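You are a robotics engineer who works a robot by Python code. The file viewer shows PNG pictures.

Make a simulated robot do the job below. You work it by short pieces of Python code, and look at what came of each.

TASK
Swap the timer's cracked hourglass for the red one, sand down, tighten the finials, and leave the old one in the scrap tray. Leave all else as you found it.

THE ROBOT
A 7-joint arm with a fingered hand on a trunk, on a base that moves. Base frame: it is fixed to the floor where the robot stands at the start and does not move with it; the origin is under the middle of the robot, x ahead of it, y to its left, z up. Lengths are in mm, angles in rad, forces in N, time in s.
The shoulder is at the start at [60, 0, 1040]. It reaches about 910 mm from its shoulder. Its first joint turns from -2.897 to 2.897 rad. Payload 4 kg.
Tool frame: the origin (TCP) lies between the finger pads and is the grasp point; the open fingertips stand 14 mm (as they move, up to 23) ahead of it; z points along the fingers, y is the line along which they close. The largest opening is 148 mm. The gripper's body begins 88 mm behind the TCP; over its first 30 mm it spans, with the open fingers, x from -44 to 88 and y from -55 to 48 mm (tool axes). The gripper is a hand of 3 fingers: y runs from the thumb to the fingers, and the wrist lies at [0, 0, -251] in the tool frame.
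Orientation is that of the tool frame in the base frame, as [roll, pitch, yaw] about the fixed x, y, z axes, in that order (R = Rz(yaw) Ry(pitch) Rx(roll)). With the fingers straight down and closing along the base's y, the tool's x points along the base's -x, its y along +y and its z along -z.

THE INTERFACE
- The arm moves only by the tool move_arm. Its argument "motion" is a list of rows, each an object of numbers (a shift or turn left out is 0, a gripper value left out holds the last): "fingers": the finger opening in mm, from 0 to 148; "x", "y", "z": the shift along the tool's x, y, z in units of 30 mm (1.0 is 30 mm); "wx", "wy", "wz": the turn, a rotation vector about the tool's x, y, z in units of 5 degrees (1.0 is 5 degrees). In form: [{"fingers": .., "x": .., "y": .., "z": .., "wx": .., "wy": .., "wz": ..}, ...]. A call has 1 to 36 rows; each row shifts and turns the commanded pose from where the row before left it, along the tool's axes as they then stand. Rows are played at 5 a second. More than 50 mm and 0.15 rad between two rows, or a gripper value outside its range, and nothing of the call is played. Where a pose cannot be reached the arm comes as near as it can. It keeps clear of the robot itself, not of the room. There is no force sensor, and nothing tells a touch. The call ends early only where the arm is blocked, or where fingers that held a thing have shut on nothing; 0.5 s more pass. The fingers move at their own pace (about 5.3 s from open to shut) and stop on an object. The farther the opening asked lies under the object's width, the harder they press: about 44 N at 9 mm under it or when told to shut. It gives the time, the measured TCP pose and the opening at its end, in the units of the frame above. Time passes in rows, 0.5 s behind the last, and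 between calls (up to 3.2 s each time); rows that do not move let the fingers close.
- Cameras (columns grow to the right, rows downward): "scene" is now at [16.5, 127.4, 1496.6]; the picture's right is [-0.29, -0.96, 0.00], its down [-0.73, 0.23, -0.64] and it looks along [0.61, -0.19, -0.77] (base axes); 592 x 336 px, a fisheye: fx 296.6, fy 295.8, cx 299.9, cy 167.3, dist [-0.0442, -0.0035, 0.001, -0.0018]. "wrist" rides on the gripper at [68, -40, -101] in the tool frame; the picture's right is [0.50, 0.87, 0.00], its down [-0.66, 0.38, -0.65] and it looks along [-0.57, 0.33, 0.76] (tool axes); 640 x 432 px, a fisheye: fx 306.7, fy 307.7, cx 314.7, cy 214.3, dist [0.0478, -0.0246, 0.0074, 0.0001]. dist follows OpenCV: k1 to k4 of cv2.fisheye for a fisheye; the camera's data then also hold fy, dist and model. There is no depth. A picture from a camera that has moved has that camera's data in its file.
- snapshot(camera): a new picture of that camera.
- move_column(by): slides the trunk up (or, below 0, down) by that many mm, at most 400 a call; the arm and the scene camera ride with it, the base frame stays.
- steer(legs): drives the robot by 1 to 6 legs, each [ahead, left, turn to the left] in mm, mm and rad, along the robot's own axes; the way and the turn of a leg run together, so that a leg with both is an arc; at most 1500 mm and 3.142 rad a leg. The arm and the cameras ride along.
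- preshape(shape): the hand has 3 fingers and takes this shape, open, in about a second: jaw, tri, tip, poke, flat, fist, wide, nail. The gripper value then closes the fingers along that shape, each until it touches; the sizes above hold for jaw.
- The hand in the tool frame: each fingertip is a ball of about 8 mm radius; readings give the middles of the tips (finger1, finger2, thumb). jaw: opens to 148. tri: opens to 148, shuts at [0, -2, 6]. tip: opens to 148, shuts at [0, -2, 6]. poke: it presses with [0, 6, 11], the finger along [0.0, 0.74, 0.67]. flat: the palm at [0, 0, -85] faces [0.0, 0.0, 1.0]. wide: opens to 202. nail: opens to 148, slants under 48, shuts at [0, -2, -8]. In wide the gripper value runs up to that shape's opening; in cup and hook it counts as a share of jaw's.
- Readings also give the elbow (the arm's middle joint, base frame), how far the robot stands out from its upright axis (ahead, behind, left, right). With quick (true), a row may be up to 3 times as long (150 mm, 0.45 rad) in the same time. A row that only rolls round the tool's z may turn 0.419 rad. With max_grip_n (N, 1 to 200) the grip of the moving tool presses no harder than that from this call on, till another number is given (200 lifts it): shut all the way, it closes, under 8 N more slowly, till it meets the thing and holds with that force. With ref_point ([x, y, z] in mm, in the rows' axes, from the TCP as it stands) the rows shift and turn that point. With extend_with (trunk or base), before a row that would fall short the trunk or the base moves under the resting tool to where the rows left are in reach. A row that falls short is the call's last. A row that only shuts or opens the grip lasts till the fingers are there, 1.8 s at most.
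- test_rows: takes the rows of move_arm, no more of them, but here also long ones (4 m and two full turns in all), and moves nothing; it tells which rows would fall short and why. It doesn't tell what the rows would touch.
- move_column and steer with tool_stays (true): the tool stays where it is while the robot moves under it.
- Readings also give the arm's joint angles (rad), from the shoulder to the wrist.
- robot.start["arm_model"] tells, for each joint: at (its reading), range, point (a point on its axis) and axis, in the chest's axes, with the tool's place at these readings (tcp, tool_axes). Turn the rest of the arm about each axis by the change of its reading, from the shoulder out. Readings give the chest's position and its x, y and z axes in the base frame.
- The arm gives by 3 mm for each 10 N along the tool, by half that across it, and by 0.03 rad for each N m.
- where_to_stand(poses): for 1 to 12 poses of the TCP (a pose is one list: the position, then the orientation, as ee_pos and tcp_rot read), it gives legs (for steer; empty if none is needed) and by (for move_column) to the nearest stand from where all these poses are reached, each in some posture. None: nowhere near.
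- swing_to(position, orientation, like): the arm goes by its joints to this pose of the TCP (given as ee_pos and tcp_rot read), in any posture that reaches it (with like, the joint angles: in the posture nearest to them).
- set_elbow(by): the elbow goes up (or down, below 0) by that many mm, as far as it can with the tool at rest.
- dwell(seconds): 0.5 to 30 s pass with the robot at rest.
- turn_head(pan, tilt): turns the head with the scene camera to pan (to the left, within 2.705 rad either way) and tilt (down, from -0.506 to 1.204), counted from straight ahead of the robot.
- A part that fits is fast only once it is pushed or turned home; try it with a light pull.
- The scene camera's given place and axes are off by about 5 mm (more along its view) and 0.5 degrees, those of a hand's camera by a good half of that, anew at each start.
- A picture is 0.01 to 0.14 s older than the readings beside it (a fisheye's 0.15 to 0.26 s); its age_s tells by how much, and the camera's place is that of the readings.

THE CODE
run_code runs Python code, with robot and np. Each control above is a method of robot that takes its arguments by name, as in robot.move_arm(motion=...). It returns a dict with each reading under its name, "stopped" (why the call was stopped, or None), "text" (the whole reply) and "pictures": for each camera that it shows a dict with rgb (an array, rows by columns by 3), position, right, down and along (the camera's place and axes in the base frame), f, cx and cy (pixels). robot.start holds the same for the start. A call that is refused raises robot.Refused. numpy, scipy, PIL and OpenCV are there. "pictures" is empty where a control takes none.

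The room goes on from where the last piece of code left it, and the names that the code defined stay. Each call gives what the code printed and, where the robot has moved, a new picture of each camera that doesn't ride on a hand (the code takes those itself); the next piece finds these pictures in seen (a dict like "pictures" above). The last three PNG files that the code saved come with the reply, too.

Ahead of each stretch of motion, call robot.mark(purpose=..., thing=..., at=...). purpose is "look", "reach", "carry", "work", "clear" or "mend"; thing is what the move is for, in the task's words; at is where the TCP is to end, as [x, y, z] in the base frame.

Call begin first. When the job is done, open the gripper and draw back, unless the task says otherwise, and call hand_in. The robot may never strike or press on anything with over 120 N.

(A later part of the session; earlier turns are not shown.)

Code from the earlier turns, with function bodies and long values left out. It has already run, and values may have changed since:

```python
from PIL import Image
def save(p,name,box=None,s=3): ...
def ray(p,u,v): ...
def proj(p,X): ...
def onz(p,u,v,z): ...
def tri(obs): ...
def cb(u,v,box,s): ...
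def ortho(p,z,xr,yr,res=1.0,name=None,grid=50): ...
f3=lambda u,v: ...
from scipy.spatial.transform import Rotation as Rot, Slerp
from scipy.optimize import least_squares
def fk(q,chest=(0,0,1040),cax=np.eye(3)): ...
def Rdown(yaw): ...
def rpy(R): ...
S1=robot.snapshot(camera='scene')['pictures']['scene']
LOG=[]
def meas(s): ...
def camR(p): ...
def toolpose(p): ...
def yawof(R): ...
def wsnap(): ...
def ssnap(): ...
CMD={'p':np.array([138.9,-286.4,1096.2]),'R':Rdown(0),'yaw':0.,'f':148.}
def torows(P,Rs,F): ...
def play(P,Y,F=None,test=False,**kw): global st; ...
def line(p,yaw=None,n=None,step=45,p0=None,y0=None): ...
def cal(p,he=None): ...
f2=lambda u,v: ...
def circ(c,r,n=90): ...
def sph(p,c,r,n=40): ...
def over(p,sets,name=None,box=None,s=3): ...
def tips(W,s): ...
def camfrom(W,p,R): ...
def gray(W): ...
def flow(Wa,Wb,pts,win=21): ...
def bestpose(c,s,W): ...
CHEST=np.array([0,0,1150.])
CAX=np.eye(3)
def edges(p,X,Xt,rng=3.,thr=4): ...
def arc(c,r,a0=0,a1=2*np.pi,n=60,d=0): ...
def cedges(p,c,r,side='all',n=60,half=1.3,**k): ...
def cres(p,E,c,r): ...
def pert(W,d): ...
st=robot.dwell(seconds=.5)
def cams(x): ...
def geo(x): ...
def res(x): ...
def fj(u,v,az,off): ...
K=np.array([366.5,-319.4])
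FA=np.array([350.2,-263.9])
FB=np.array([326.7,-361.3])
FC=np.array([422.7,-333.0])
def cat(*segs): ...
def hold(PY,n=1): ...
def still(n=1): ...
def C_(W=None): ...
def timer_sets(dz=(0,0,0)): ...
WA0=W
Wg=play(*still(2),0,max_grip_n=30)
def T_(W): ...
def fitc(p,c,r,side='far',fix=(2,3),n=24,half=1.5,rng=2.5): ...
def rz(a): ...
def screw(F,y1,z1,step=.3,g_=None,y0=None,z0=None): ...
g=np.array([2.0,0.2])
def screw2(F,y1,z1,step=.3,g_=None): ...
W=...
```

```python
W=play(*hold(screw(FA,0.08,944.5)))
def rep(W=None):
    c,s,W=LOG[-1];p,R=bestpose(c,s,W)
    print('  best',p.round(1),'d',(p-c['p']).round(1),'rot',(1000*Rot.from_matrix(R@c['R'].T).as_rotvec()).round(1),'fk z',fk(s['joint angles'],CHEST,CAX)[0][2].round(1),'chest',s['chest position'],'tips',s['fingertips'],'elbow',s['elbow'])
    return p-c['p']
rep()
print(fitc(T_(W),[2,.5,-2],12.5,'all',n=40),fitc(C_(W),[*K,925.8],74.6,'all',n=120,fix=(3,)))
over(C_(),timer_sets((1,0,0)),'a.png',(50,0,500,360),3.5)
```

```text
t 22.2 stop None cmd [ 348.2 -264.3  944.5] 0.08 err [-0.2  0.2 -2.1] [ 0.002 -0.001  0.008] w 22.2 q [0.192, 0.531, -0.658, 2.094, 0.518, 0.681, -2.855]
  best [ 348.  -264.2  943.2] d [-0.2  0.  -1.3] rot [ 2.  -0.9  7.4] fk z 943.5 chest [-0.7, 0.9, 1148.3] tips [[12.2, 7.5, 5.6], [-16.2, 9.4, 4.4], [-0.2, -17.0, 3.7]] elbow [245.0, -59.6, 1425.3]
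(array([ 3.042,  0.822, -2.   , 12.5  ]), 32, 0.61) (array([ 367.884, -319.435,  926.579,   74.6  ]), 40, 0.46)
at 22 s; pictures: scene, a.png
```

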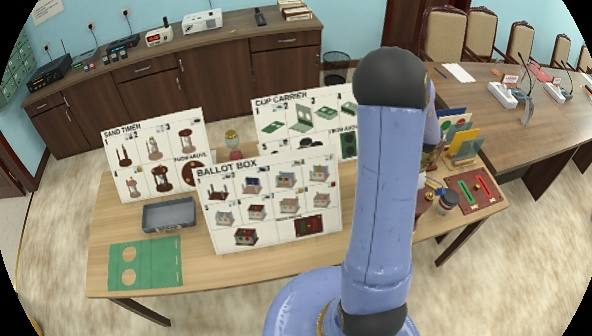

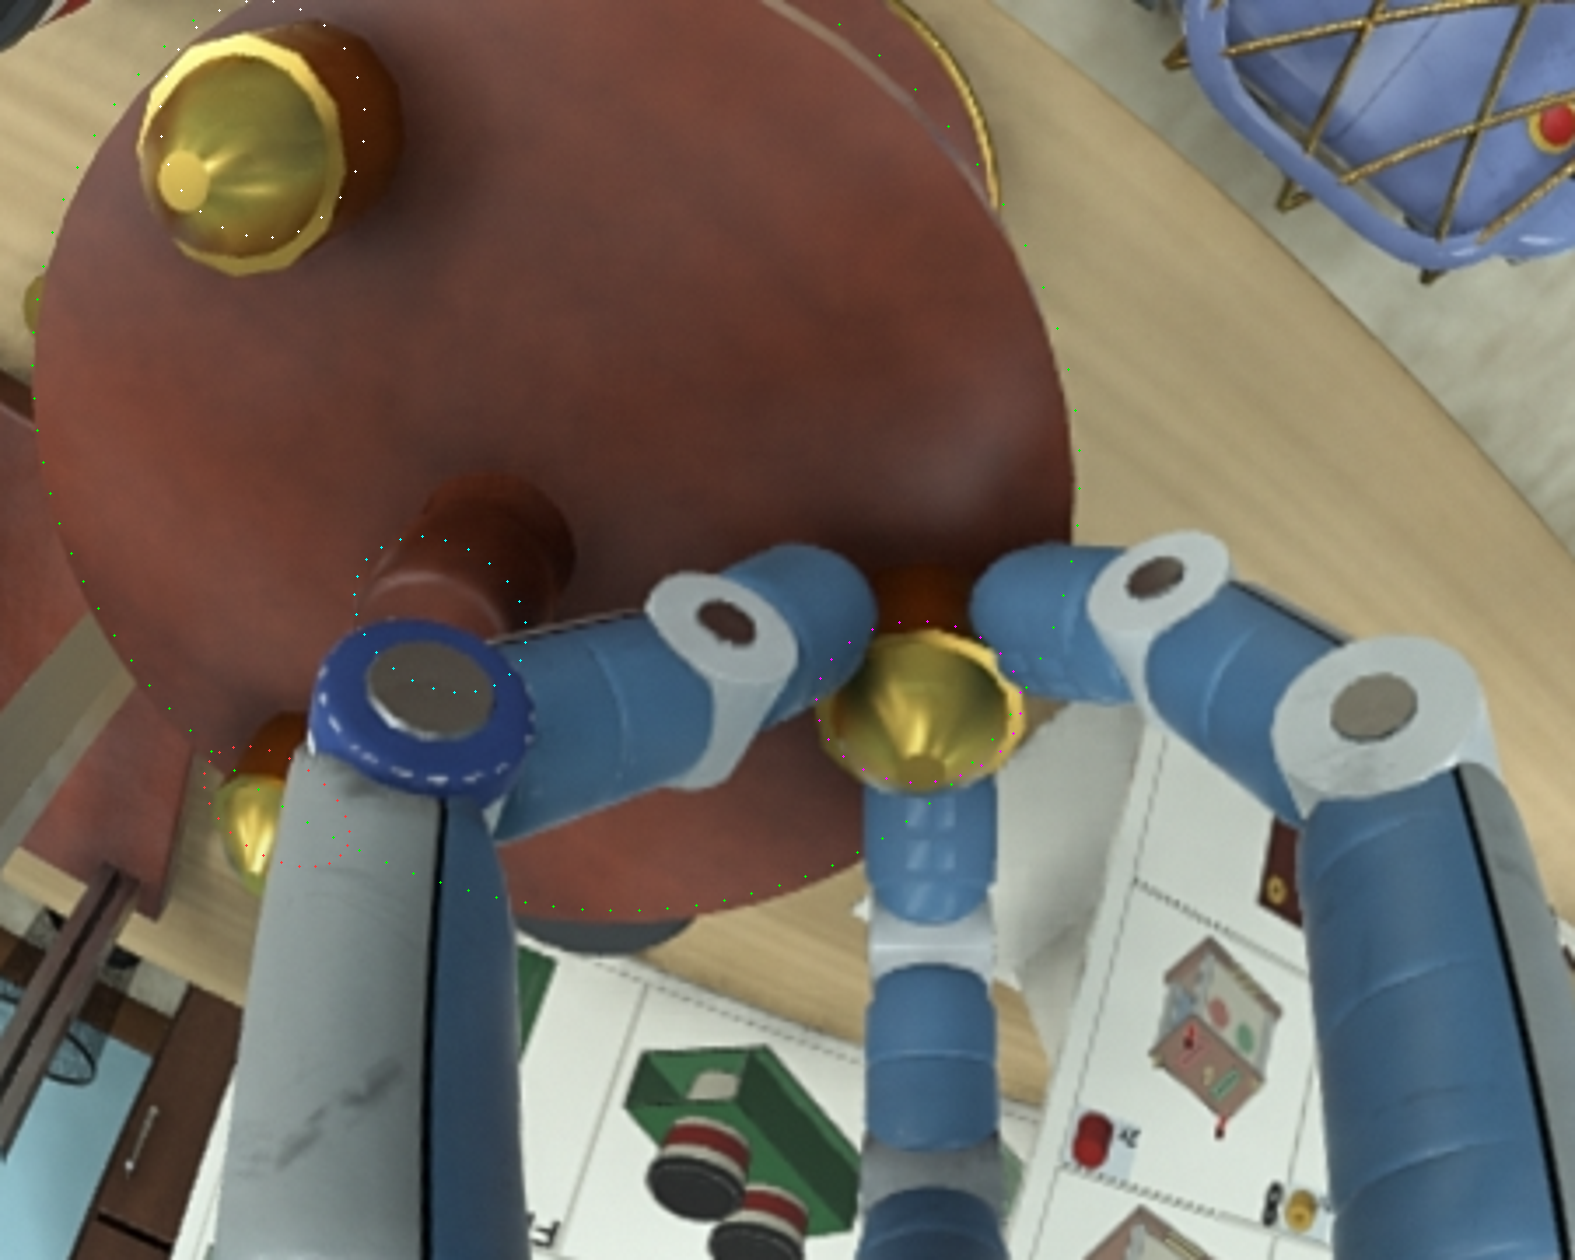

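```python
def settle():
    global st
    st=robot.dwell(seconds=.5);W=wsnap();LOG.append((dict(CMD),{k:v for k,v in st.items() if k!='pictures'},W));return W
Wp=W;W=settle();rep()
print(flow(Wp,W,[(50+183/3.5,182/3.5),(50+1275/3.5,890/3.5),(50+1092/3.5,1145/3.5),(50+1555/3.5,125/3.5)]))
print(fitc(C_(W),[*K,925.8],74.6,'far',n=120,fix=(3,),half=2,rng=5))
print(fitc(C_(W),[*FB+[3,-1],941],12.5,'all',n=60,fix=(3,),rng=5))
over(C_(),timer_sets((1,0,0))+[circ([*K,745],78)],'a.png',(50,0,500,360),3.5)
S=ssnap()
def side(ps,box,s,name):
    ims=[np.array(Image.fromarray(p['rgb']).crop(box).resize((int((box[2]-box[0])*s),int((box[3]-box[1])*s)),Image.BICUBIC)) for p in ps]
    Image.fromarray(np.hstack(ims)).save(name)
side([S1,S],(365,160,445,250),9,'b.png')
```

```text
best [ 348.  -264.3  943.2] d [-0.2  0.  -1.3] rot [ 2.2 -0.9  7.3] fk z 943.5 chest [-0.7, 0.8, 1148.4] tips [[12.2, 7.5, 5.6], [-16.2, 9.4, 4.4], [-0.2, -17.0, 3.7]] elbow [245.0, -59.6, 1425.3]
[[ 4.663 -8.429]
 [-5.519  2.41 ]
 [-7.012  0.463]
 [ 0.237  5.927]]
(array([ 367.347, -319.285,  925.744,   74.6  ]), 87, 0.14)
(array([ 330.804, -363.806,  934.95 ,   12.5  ]), 44, 0.33)
at 23 s; pictures: scene, a.png, b.png
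```

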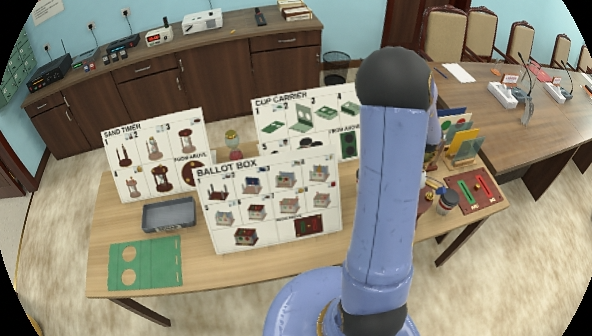

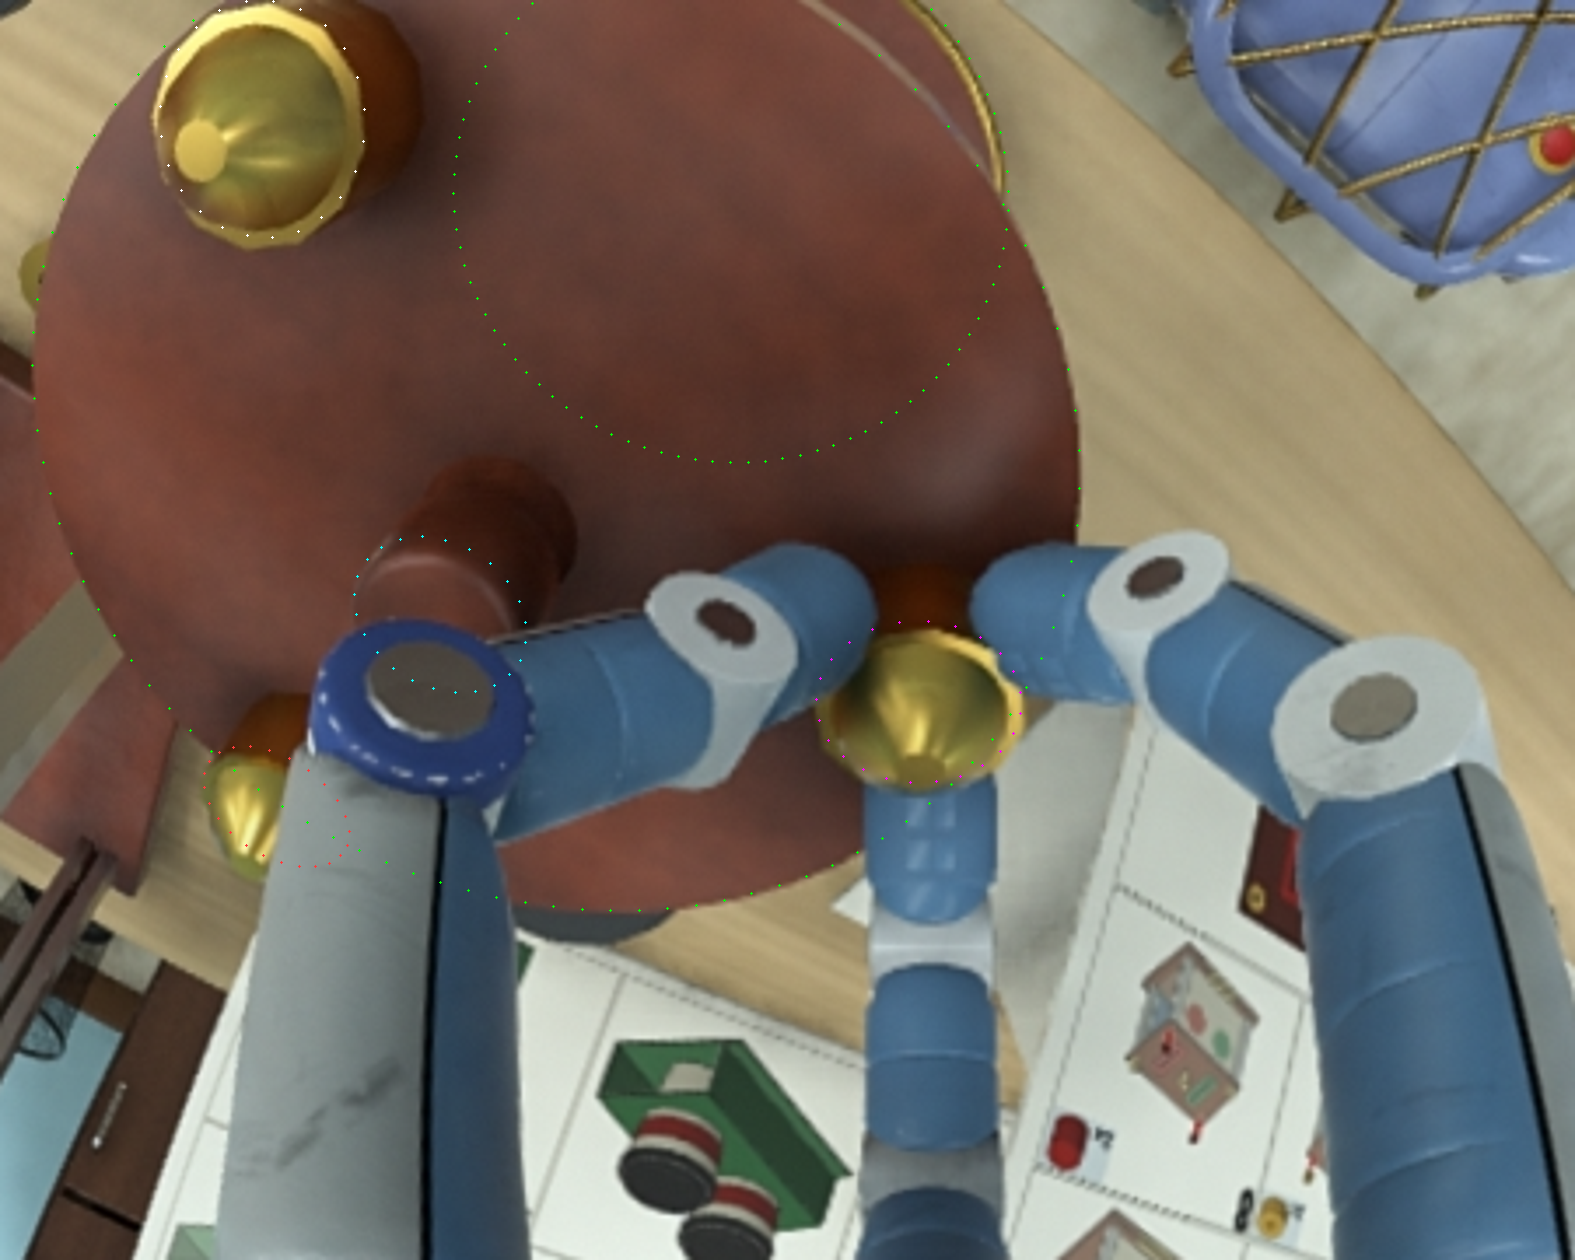

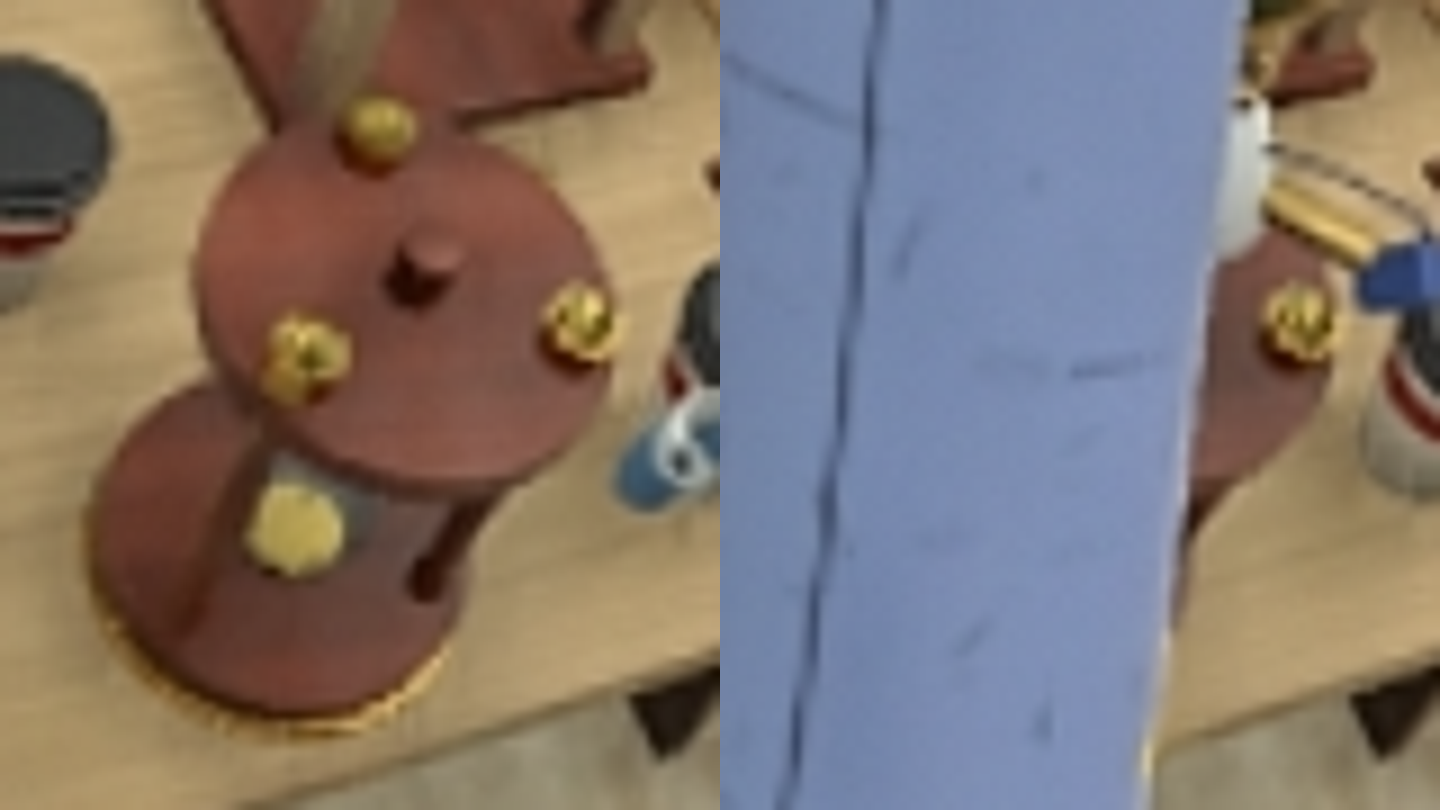

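```python
print(st['trunk travel left (down, up)'],[ (l[1]['trunk travel left (down, up)'],l[1]['chest position']) for l in LOG])
for W_ in (WA0,Wg): print(fitc(T_(W_),[*(rz(5.85)@(K-FA)),-16],74.6,'all',n=120,fix=(3,),rng=5))
print(fitc(T_(W),[*(rz(-.08)@(K-CMD['p'][:2])),-17],74.6,'far',n=120,fix=(3,),half=2,rng=5))
play([CMD['p']+[0,0,2.5]],[CMD['yaw']]);W=settle();rep()
print(fitc(T_(W),[*(rz(-.08)@(K-CMD['p'][:2])),-18],74.6,'far',n=120,fix=(3,),half=2,rng=5))
over(C_(),timer_sets((1,0,0))+[circ([*K,745],78)],'a.png',(50,0,500,360),3.5)
```

```text
[-585.0, 5.0] [([-585.0, 5.0], [0.6, 0.4, 1150.4]), ([-585.0, 5.0], [0.2, 0.3, 1150.3]), ([-585.0, 5.0], [-0.7, 0.6, 1150.5]), ([-585.0, 5.0], [-0.0, 0.5, 1150.0]), ([-585.0, 5.0], [0.4, 0.1, 1150.5]), ([-585.0, 5.0], [-0.1, -0.1, 1150.4]), ([-585.0, 5.0], [0.1, 0.6, 1148.0]), ([-585.0, 5.0], [1.4, -0.6, 1150.0]), ([-585.0, 5.0], [-0.7, 0.9, 1148.3]), ([-585.0, 5.0], [-0.7, 0.8, 1148.4])]
(array([ -8.744, -57.685, -15.922,  74.6  ]), 67, 0.17)
(array([ -5.862, -57.537, -15.521,  74.6  ]), 64, 0.24)
(array([ 14.525, -56.722, -17.463,  74.6  ]), 86, 0.15)
t 23.2 stop None cmd [ 348.2 -264.3  947. ] 0.08 err [ 0.2  0.4 -4.6] [ 0.002 -0.     0.005] w 21.3 q [0.215, 0.522, -0.628, 2.093, 0.494, 0.674, -2.829]
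  best [ 348.9 -264.   943.1] d [ 0.7  0.2 -3.9] rot [ 3.2 -0.   1.3] fk z 943.2 chest [0.8, 0.9, 1150.5] tips [[12.1, 8.3, 6.3], [-15.9, 9.9, 5.5], [-0.2, -17.0, 3.7]] elbow [242.4, -62.0, 1427.9]
(array([ 13.976, -56.721, -17.947,  74.6  ]), 83, 0.13)
at 24 s; pictures: scene, a.png
```

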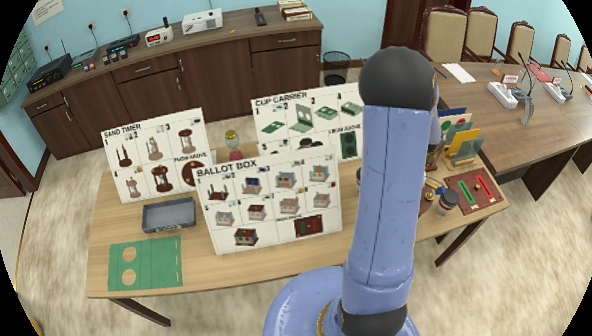

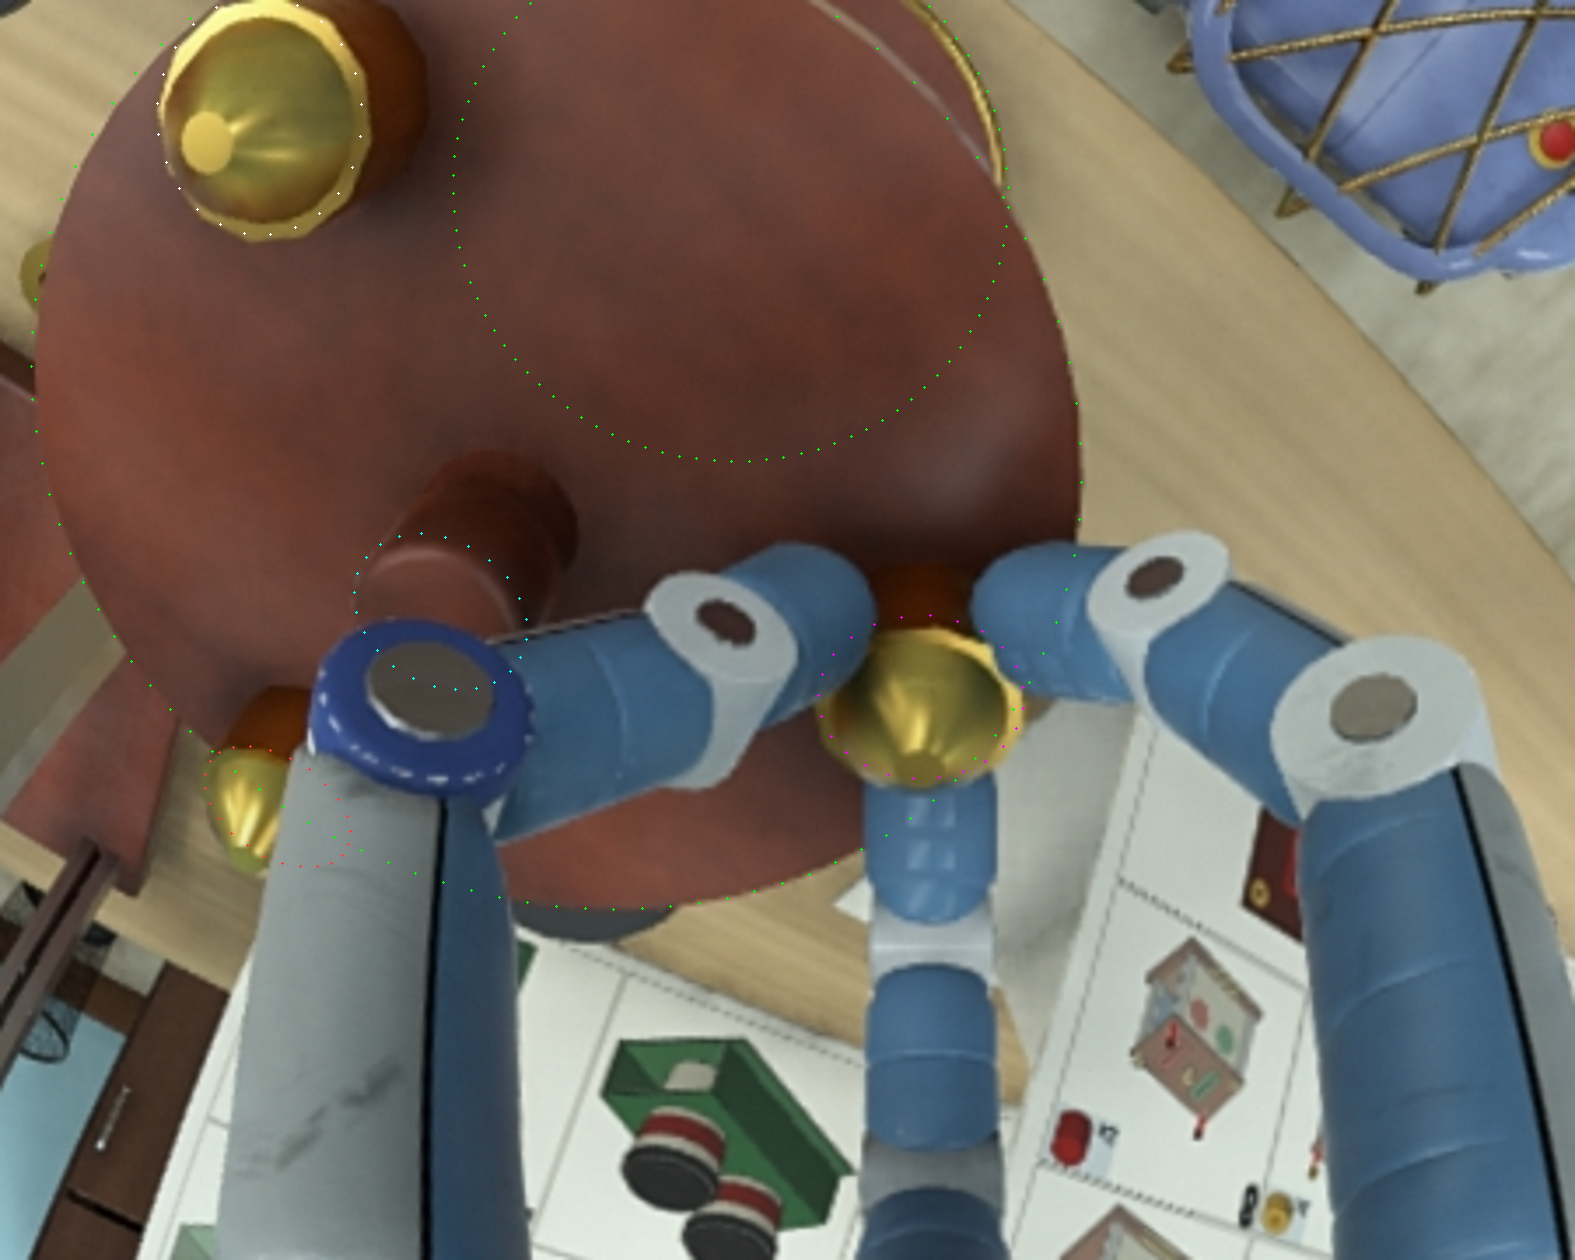

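```python
def rewind(F,y1,zhi,zlo,op=32,force=30):
    # let go, wind the wrist back over the finial, come down and grip
    y0=CMD['yaw'];sg=np.sign(y1-y0)
    P=[CMD['p'],np.r_[F,zhi]];Y=[y0,y0+sg*.14]
    a=screw(F,y1-sg*.14,zhi,.41,np.zeros(2),y0=Y[-1],z0=zhi)
    P+=a[0]+[np.r_[F,zlo]]*3;Y+=a[1]+[y1]*3
    return play(P,Y,[op]*(len(P)-1)+[0],max_grip_n=force)
robot.mark(purpose='work',thing='first finial (unscrew)',at=[*FA,947])
W=rewind(FA,-6.1,948,943.5);rep()
print(fitc(T_(W),[2,.5,-2],12.5,'all',n=40))
over(C_(),timer_sets((1.5,0,0)),'a.png',(50,0,500,360),3)
```

```text
t 30.0 stop None cmd [ 350.2 -263.9  943.5] -6.1 err [ 0.9 -0.5 -2.9] [-0.001  0.003  0.   ] w 22.5 q [-0.286, 1.281, -1.515, 2.089, 1.342, 1.382, 2.754]
  best [ 350.8 -263.7  941.1] d [ 0.6  0.2 -2.4] rot [-0.   1.6  1.3] fk z 941.1 chest [0.6, 1.0, 1150.7] tips [[13.9, 7.0, 5.6], [-16.2, 8.7, 4.6], [0.0, -17.8, 4.5]] elbow [378.2, 56.4, 1246.2]
(array([ 2.618,  1.332, -2.   , 12.5  ]), 30, 0.66)
at 30 s; pictures: scene, a.png
```

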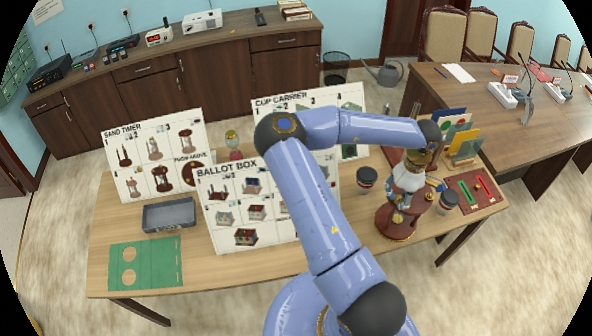

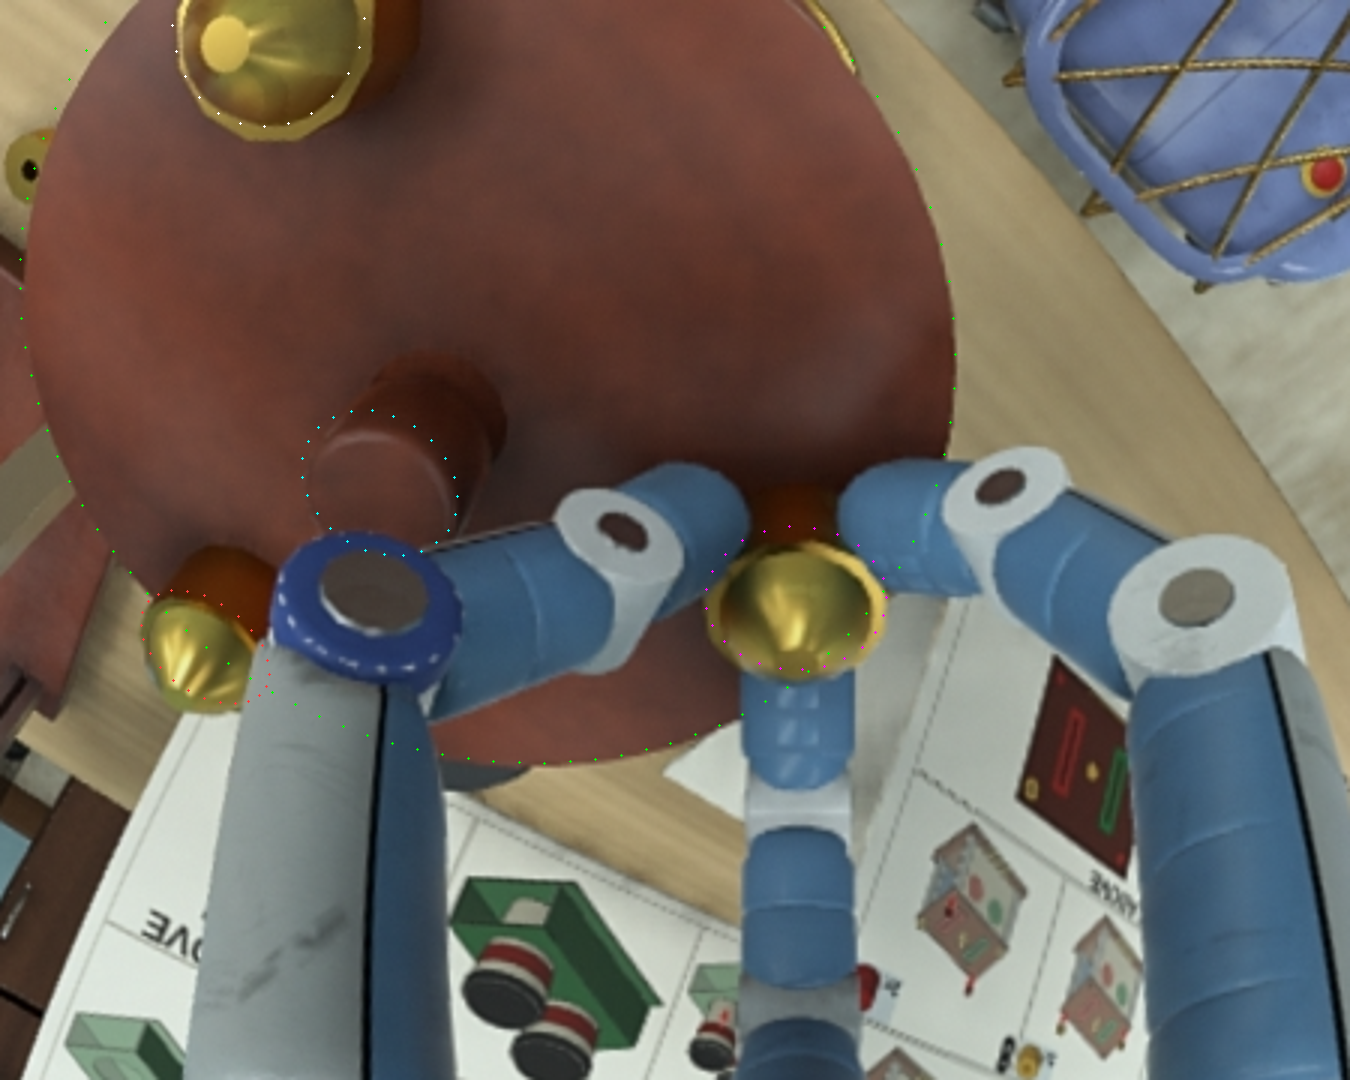

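```python
def gcen(s=None):
    T=np.array((s or st)['fingertips'])[:,:2];A=2*(T[1:]-T[0]);b=(T[1:]**2).sum(1)-(T[0]**2).sum();c=np.linalg.solve(A,b);return np.array([-c[0],c[1]])
print(gcen())
g=np.array([1.6,0.])
for y1,z1 in((-4.1,946),(-2.0,946.6),(0.1,947.2)):
    W=play(*screw2(FA,y1,z1,.38));d=rep()
    if d[2]>-1.3: print('free?');break
W=settle();rep()
over(C_(),timer_sets((4,1.7,1.7)),'a.png',(50,0,500,360),3)
```

```text
[ 1.627 -0.593]
t 31.7 stop None cmd [ 351.1 -265.2  946. ] -4.1 err [ 1.2  0.  -4.2] [0.003 0.003 0.001] w 22.7 q [-0.253, 1.075, -1.377, 2.082, 1.199, 1.183, 0.824]
  best [ 351.2 -265.   942.3] d [ 0.1  0.3 -3.7] rot [3.5 3.9 1. ] fk z 942.5 chest [1.0, 1.0, 1150.3] tips [[13.9, 7.0, 5.6], [-16.2, 8.7, 4.6], [-0.2, -15.5, 5.8]] elbow [357.6, 42.9, 1305.6]
t 33.6 stop None cmd [ 350.9 -262.4  946.6] -2.0 err [ 0.3 -0.1 -4. ] [-0.003 -0.001  0.002] w 22.7 q [-0.131, 0.761, -1.098, 2.093, 0.916, 0.883, -1.086]
  best [ 350.1 -263.1  943.6] d [-0.7 -0.6 -3. ] rot [-1.9 -0.2  1.3] fk z 944.1 chest [1.0, 0.8, 1150.1] tips [[13.0, 7.8, 3.9], [-16.2, 8.7, 4.6], [-0.2, -15.5, 5.8]] elbow [304.9, -1.7, 1381.2]
t 35.5 stop None cmd [ 348.6 -264.1  947.2] 0.1 err [ 1.2  0.  -4.8] [-0.     0.001  0.001] w 22.5 q [0.236, 0.515, -0.6, 2.093, 0.466, 0.668, -2.822]
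  best [ 348.9 -263.8  943. ] d [ 0.3  0.2 -4.2] rot [0.9 1.7 1.5] fk z 943.4 chest [1.0, 0.8, 1150.4] tips [[13.0, 7.8, 3.9], [-16.2, 8.7, 4.6], [-0.2, -15.5, 5.8]] elbow [241.1, -64.9, 1429.6]
  best [ 349.  -264.1  942.9] d [ 0.4 -0.  -4.3] rot [ 0.7 -0.  -1.8] fk z 943.4 chest [0.8, 0.9, 1150.5] tips [[13.0, 7.8, 3.9], [-16.2, 8.7, 4.6], [-0.2, -15.5, 5.8]] elbow [241.1, -64.9, 1429.6]
at 36 s; pictures: scene, a.png
```

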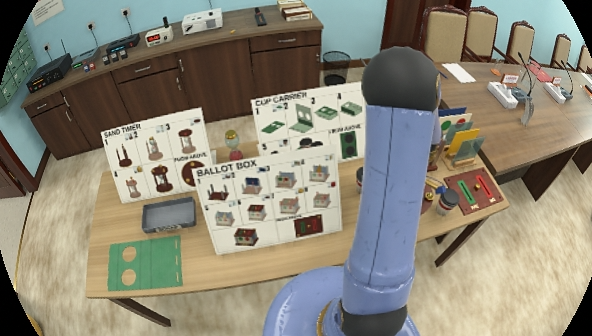

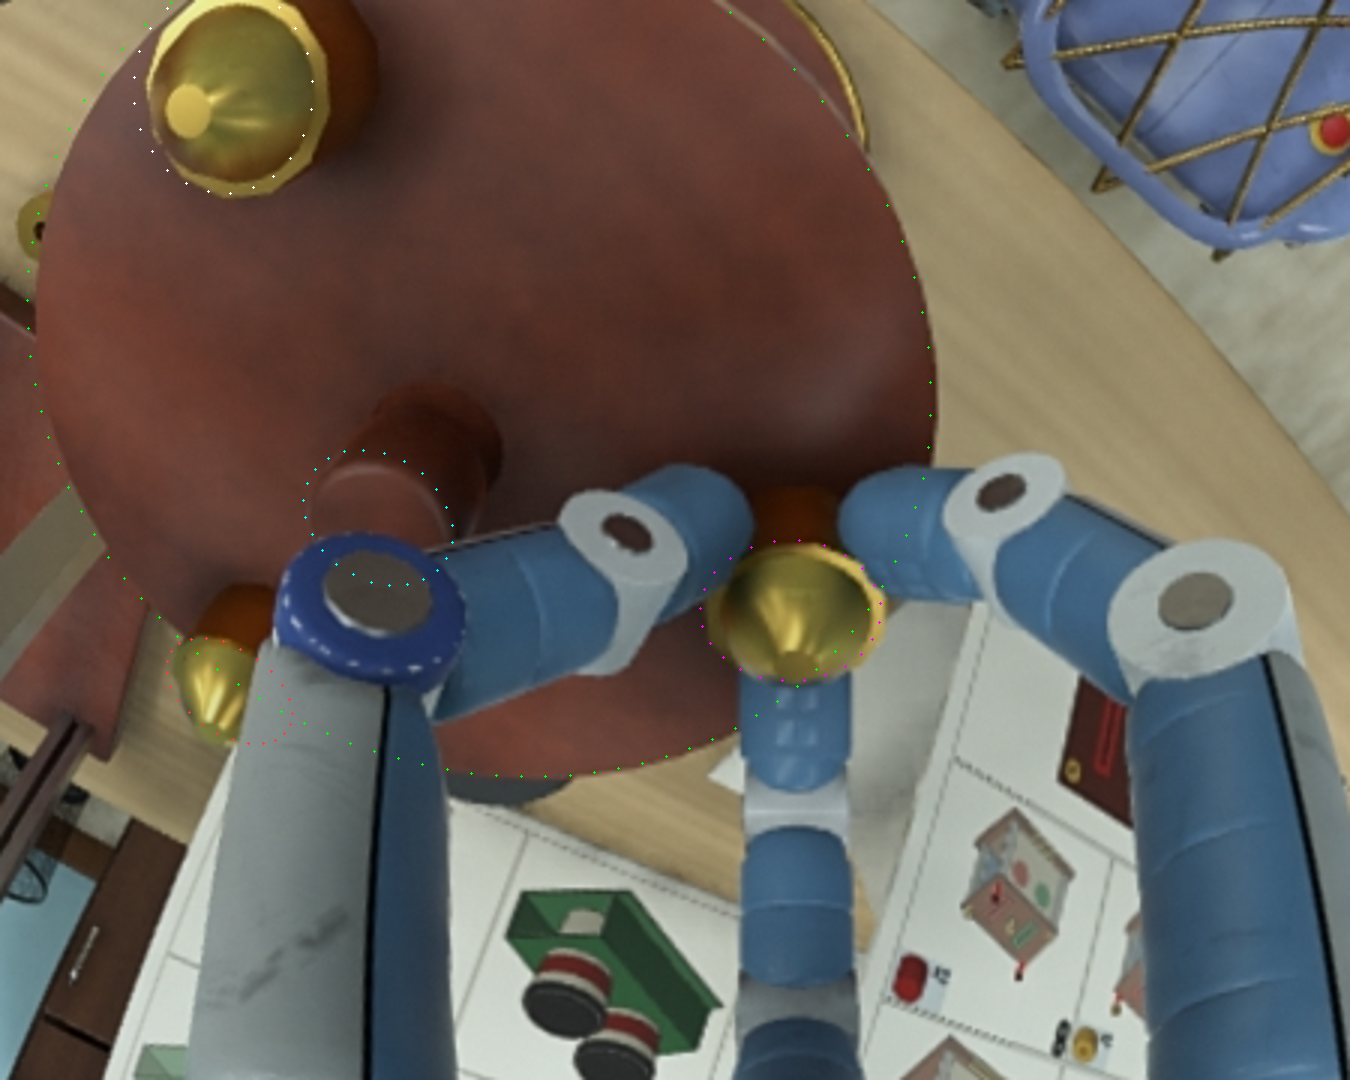

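```python
def rewind(F,y1,zhi,zlo,op=32,force=30,close=True):
    y0=CMD['yaw'];sg=np.sign(y1-y0)
    P=[CMD['p'],np.r_[F,zhi]];Y=[y0,y0+sg*.14]
    a=screw(F,y1-sg*.14,zhi,.41,np.zeros(2),y0=Y[-1],z0=zhi)
    P+=a[0]+[np.r_[F,zlo]];Y+=a[1]+[y1];Fg=[op]*len(P)
    if close: P+=[P[-1]]*2;Y+=[y1]*2;Fg+=[op,0]
    return play(P,Y,Fg,max_grip_n=force)
rewind(FA,-6.2,949,946,close=False);W=settle();rep()
print(fitc(C_(W),[*K,925.8],74.6,'far',n=120,fix=(3,),half=2.2,rng=5))
def fin_sets(F,zb): return [circ([*F,zb],12.1,24),circ([*F,zb+16],12.1,24),circ([*F,zb+26.5],3,8)]
over(C_(),[circ([*K,925.8],74.6)]+fin_sets(FA,928.8)+fin_sets(FB,925.8)+fin_sets(FC,925.8),'a.png',(50,0,400,280),4.5)
over(C_(WA0),[circ([*K,925.8],74.6)]+fin_sets(FA,925.8)+fin_sets(FB,925.8)+fin_sets(FC,925.8),'b.png',(50,0,400,280),4.5)
```

```text
t 40.7 stop None cmd [ 350.2 -263.9  946. ] -6.2 err [ 2.1  1.  -1.3] [-0.003  0.001 -0.004] w 32.2 q [-0.291, 1.276, -1.524, 2.089, 1.335, 1.384, 2.864]
  best [ 351.5 -263.2  945. ] d [ 1.3  0.7 -1. ] rot [-2.9  0.4  0.8] fk z 945.0 chest [-0.5, -0.9, 1151.2] tips [[20.3, 11.4, 5.9], [-20.4, 12.2, 6.0], [-0.4, -24.3, 6.0]] elbow [378.7, 58.7, 1248.5]
(array([ 367.282, -317.337,  925.003,   74.6  ]), 80, 0.12)
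at 41 s; pictures: scene, a.png, b.png
```

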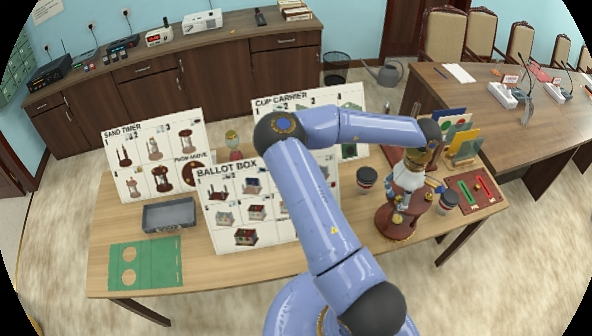

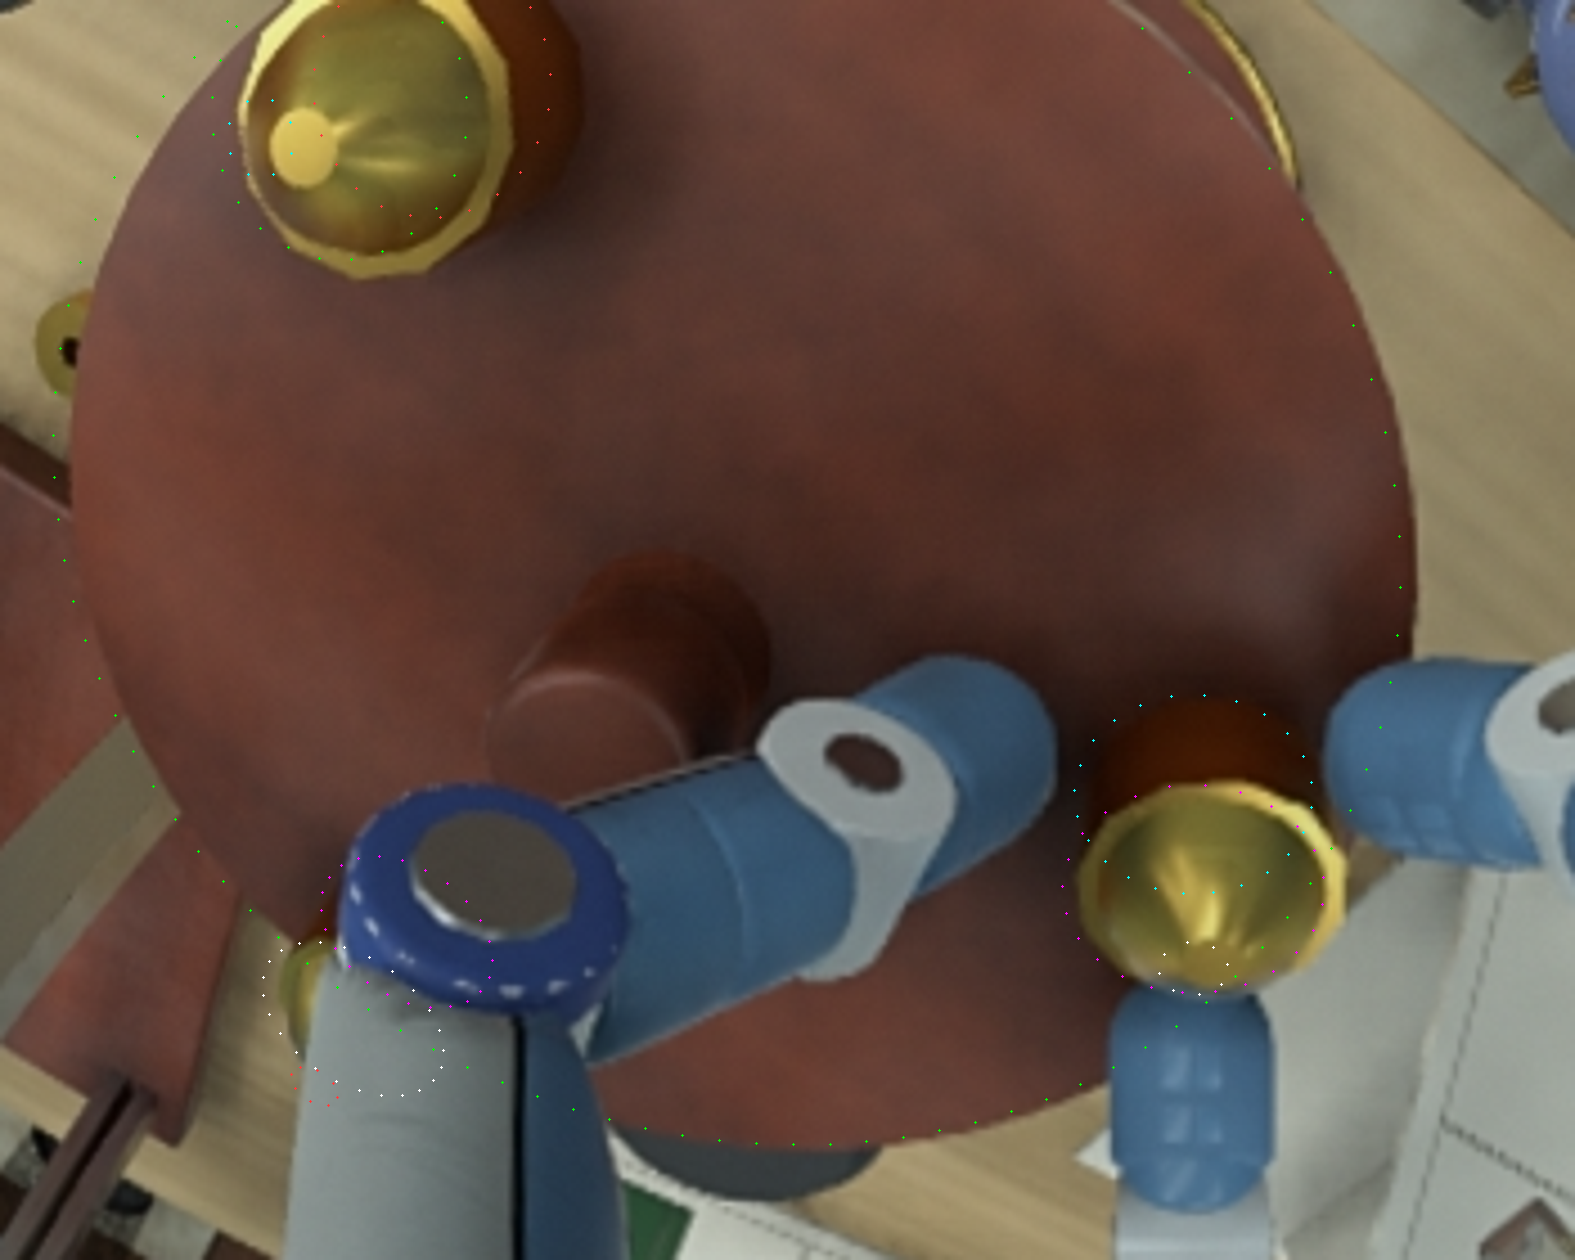

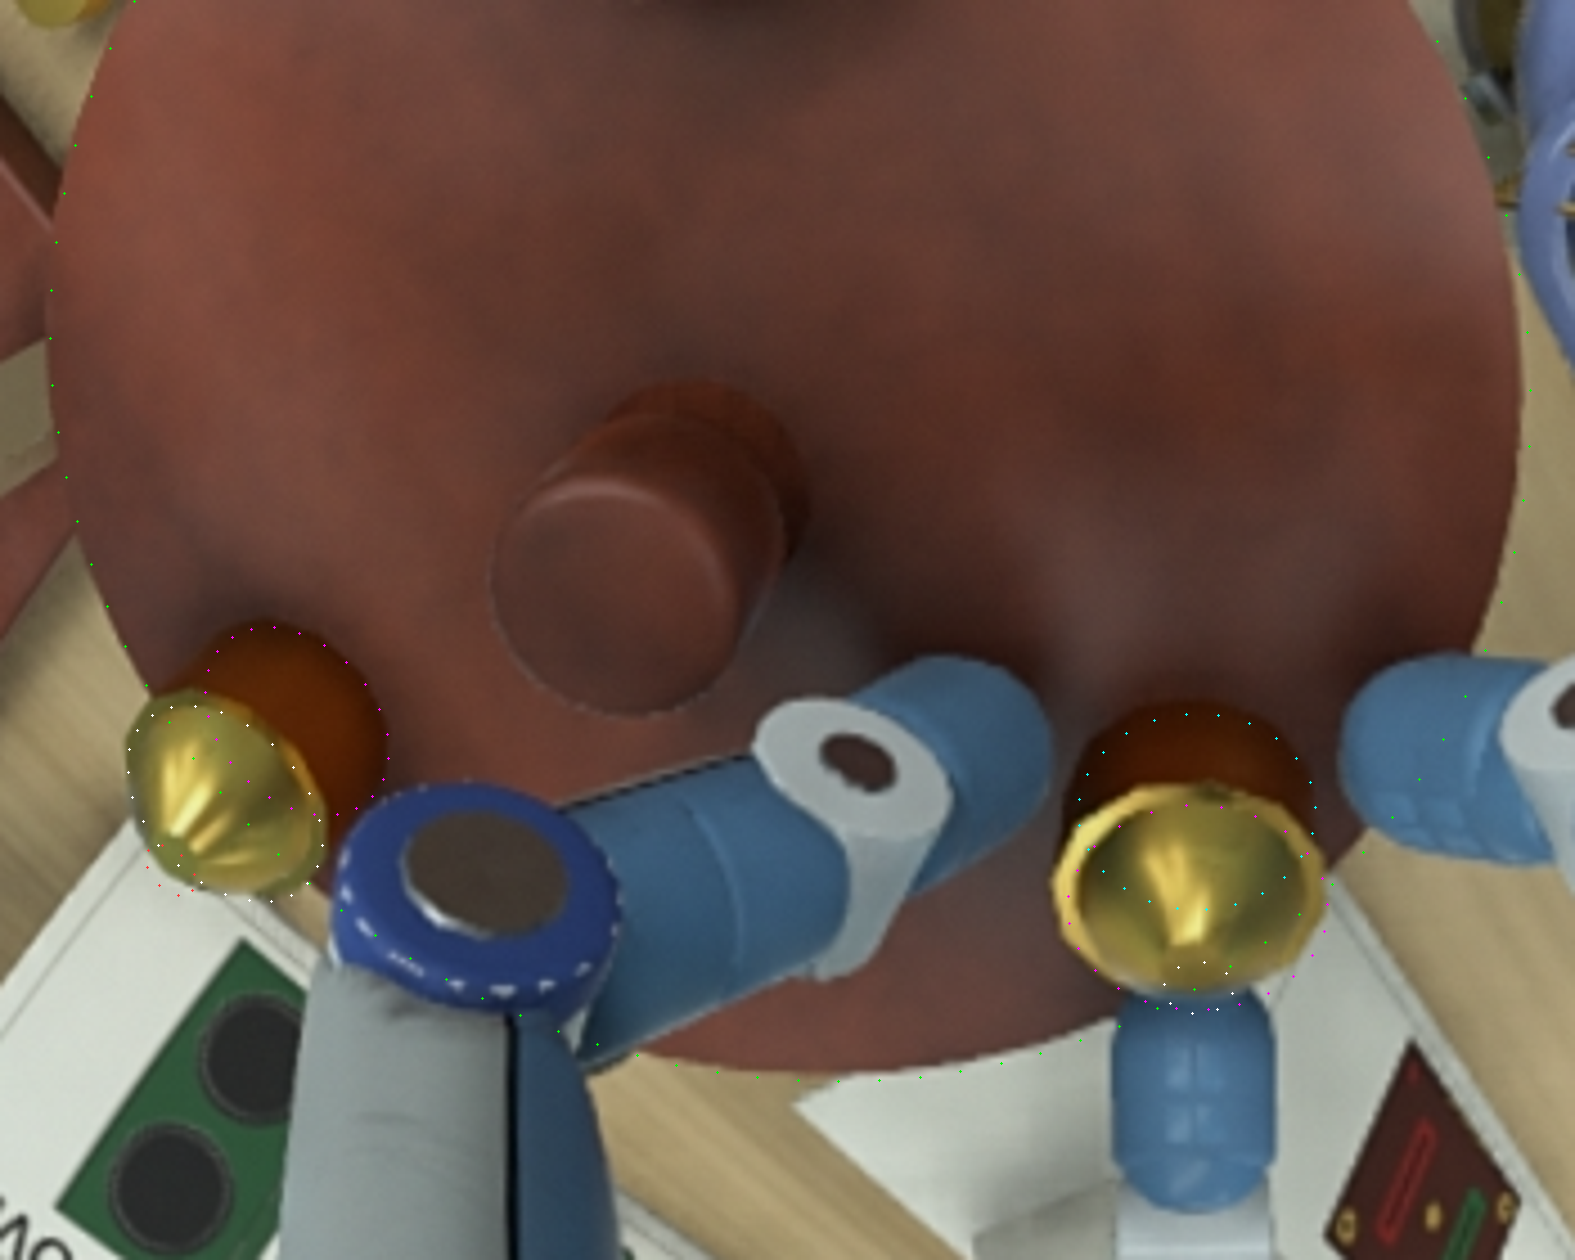

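```python
FA=np.array([350.6,-262.6]);K=K+[.4,1.3];FB=FB+[.4,1.3];FC=FC+[.4,1.3]
W=play([[*FA,946]]*2,[CMD['yaw']]*2,0,max_grip_n=24);rep();print(gcen())
g=np.array([1.6,0.])
for y1,z1 in((-4.1,947.4),(-2.0,948.1),(0.1,948.8)):
    W=play(*screw2(FA,y1,z1,.4));d=rep()
    if d[2]>-1.0: print('free?');break
W=settle();rep()
print(fitc(C_(W),[*K,925.8],74.6,'far',n=120,fix=(3,),half=2.0,rng=5))
over(C_(),[circ([*K,925.8],74.6)]+fin_sets(FA,931)+fin_sets(FB,925.8)+fin_sets(FC,925.8),'a.png',(50,0,600,380),3)
```

```text
t 42.1 stop None cmd [ 350.6 -262.6  946. ] -6.2 err [ 1.3  0.1 -1.2] [-0.001  0.001  0.   ] w 21.1 q [-0.293, 1.276, -1.524, 2.091, 1.335, 1.384, 2.861]
  best [ 351.3 -262.3  944.9] d [ 0.7  0.3 -1.1] rot [-2.2  0.6 -0.2] fk z 944.8 chest [-0.4, -0.8, 1151.2] tips [[17.8, 11.1, 6.6], [-14.9, 8.7, 7.9], [-0.2, -19.5, 6.2]] elbow [379.7, 58.7, 1246.7]
[-2.2   -0.318]
t 43.7 stop None cmd [ 351.5 -263.9  947.4] -4.1 err [ 1.6  0.8 -2. ] [0.005 0.002 0.001] w 21.1 q [-0.255, 1.054, -1.374, 2.08, 1.18, 1.176, 0.836]
  best [ 352.  -263.6  946.2] d [ 0.4  0.3 -1.2] rot [5.3 1.7 1.2] fk z 946.5 chest [0.7, 1.1, 1149.1] tips [[13.4, 11.3, 5.4], [-14.6, 5.6, 5.0], [-0.3, -15.6, 4.6]] elbow [353.1, 41.3, 1309.1]
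t 45.4 stop None cmd [ 351.3 -261.1  948.1] -2.0 err [ 0.6  0.9 -5.1] [ 0.004 -0.001 -0.   ] w 20.2 q [-0.126, 0.749, -1.082, 2.091, 0.901, 0.876, -1.07]
  best [ 352.1 -260.8  944. ] d [ 0.8  0.3 -4.1] rot [ 2.4 -0.4  1.3] fk z 944.3 chest [-0.4, -0.4, 1150.8] tips [[21.3, -1.9, 4.4], [-6.4, 15.0, 4.3], [-0.5, -14.1, 3.9]] elbow [303.1, -4.0, 1383.1]
t 47.7 stop stopped in row 6: the held thing left the tool; the commanded pose is now the measured one cmd [ 349.  -262.8  948.8] 0.1 err [ 0.2 -0.  -1.2] [-0.003  0.002  0.005] w 2.9 q [0.227, 0.501, -0.607, 2.093, 0.449, 0.675, -2.808]
  best [ 348.6 -263.3  948.5] d [-0.4 -0.6 -0.3] rot [-2.5  1.3  3.9] fk z 948.8 chest [-0.8, -0.3, 1150.4] tips [[-0.2, 11.4, 1.8], [-6.9, -11.1, 0.3], [0.2, 0.3, 1.5]] elbow [234.9, -63.2, 1430.2]
free?
  best [ 348.7 -263.4  948.5] d [-0.3 -0.6 -0.3] rot [-2.9  1.6  2. ] fk z 948.8 chest [-0.6, -0.3, 1150.4] tips [[1.9, 10.1, 4.1], [-10.0, -11.2, 2.1], [-0.4, -1.6, 1.7]] elbow [240.1, -61.5, 1432.1]
(array([ 364.368, -318.407,  925.214,   74.6  ]), 40, 0.5)
at 48 s; pictures: scene, a.png
```

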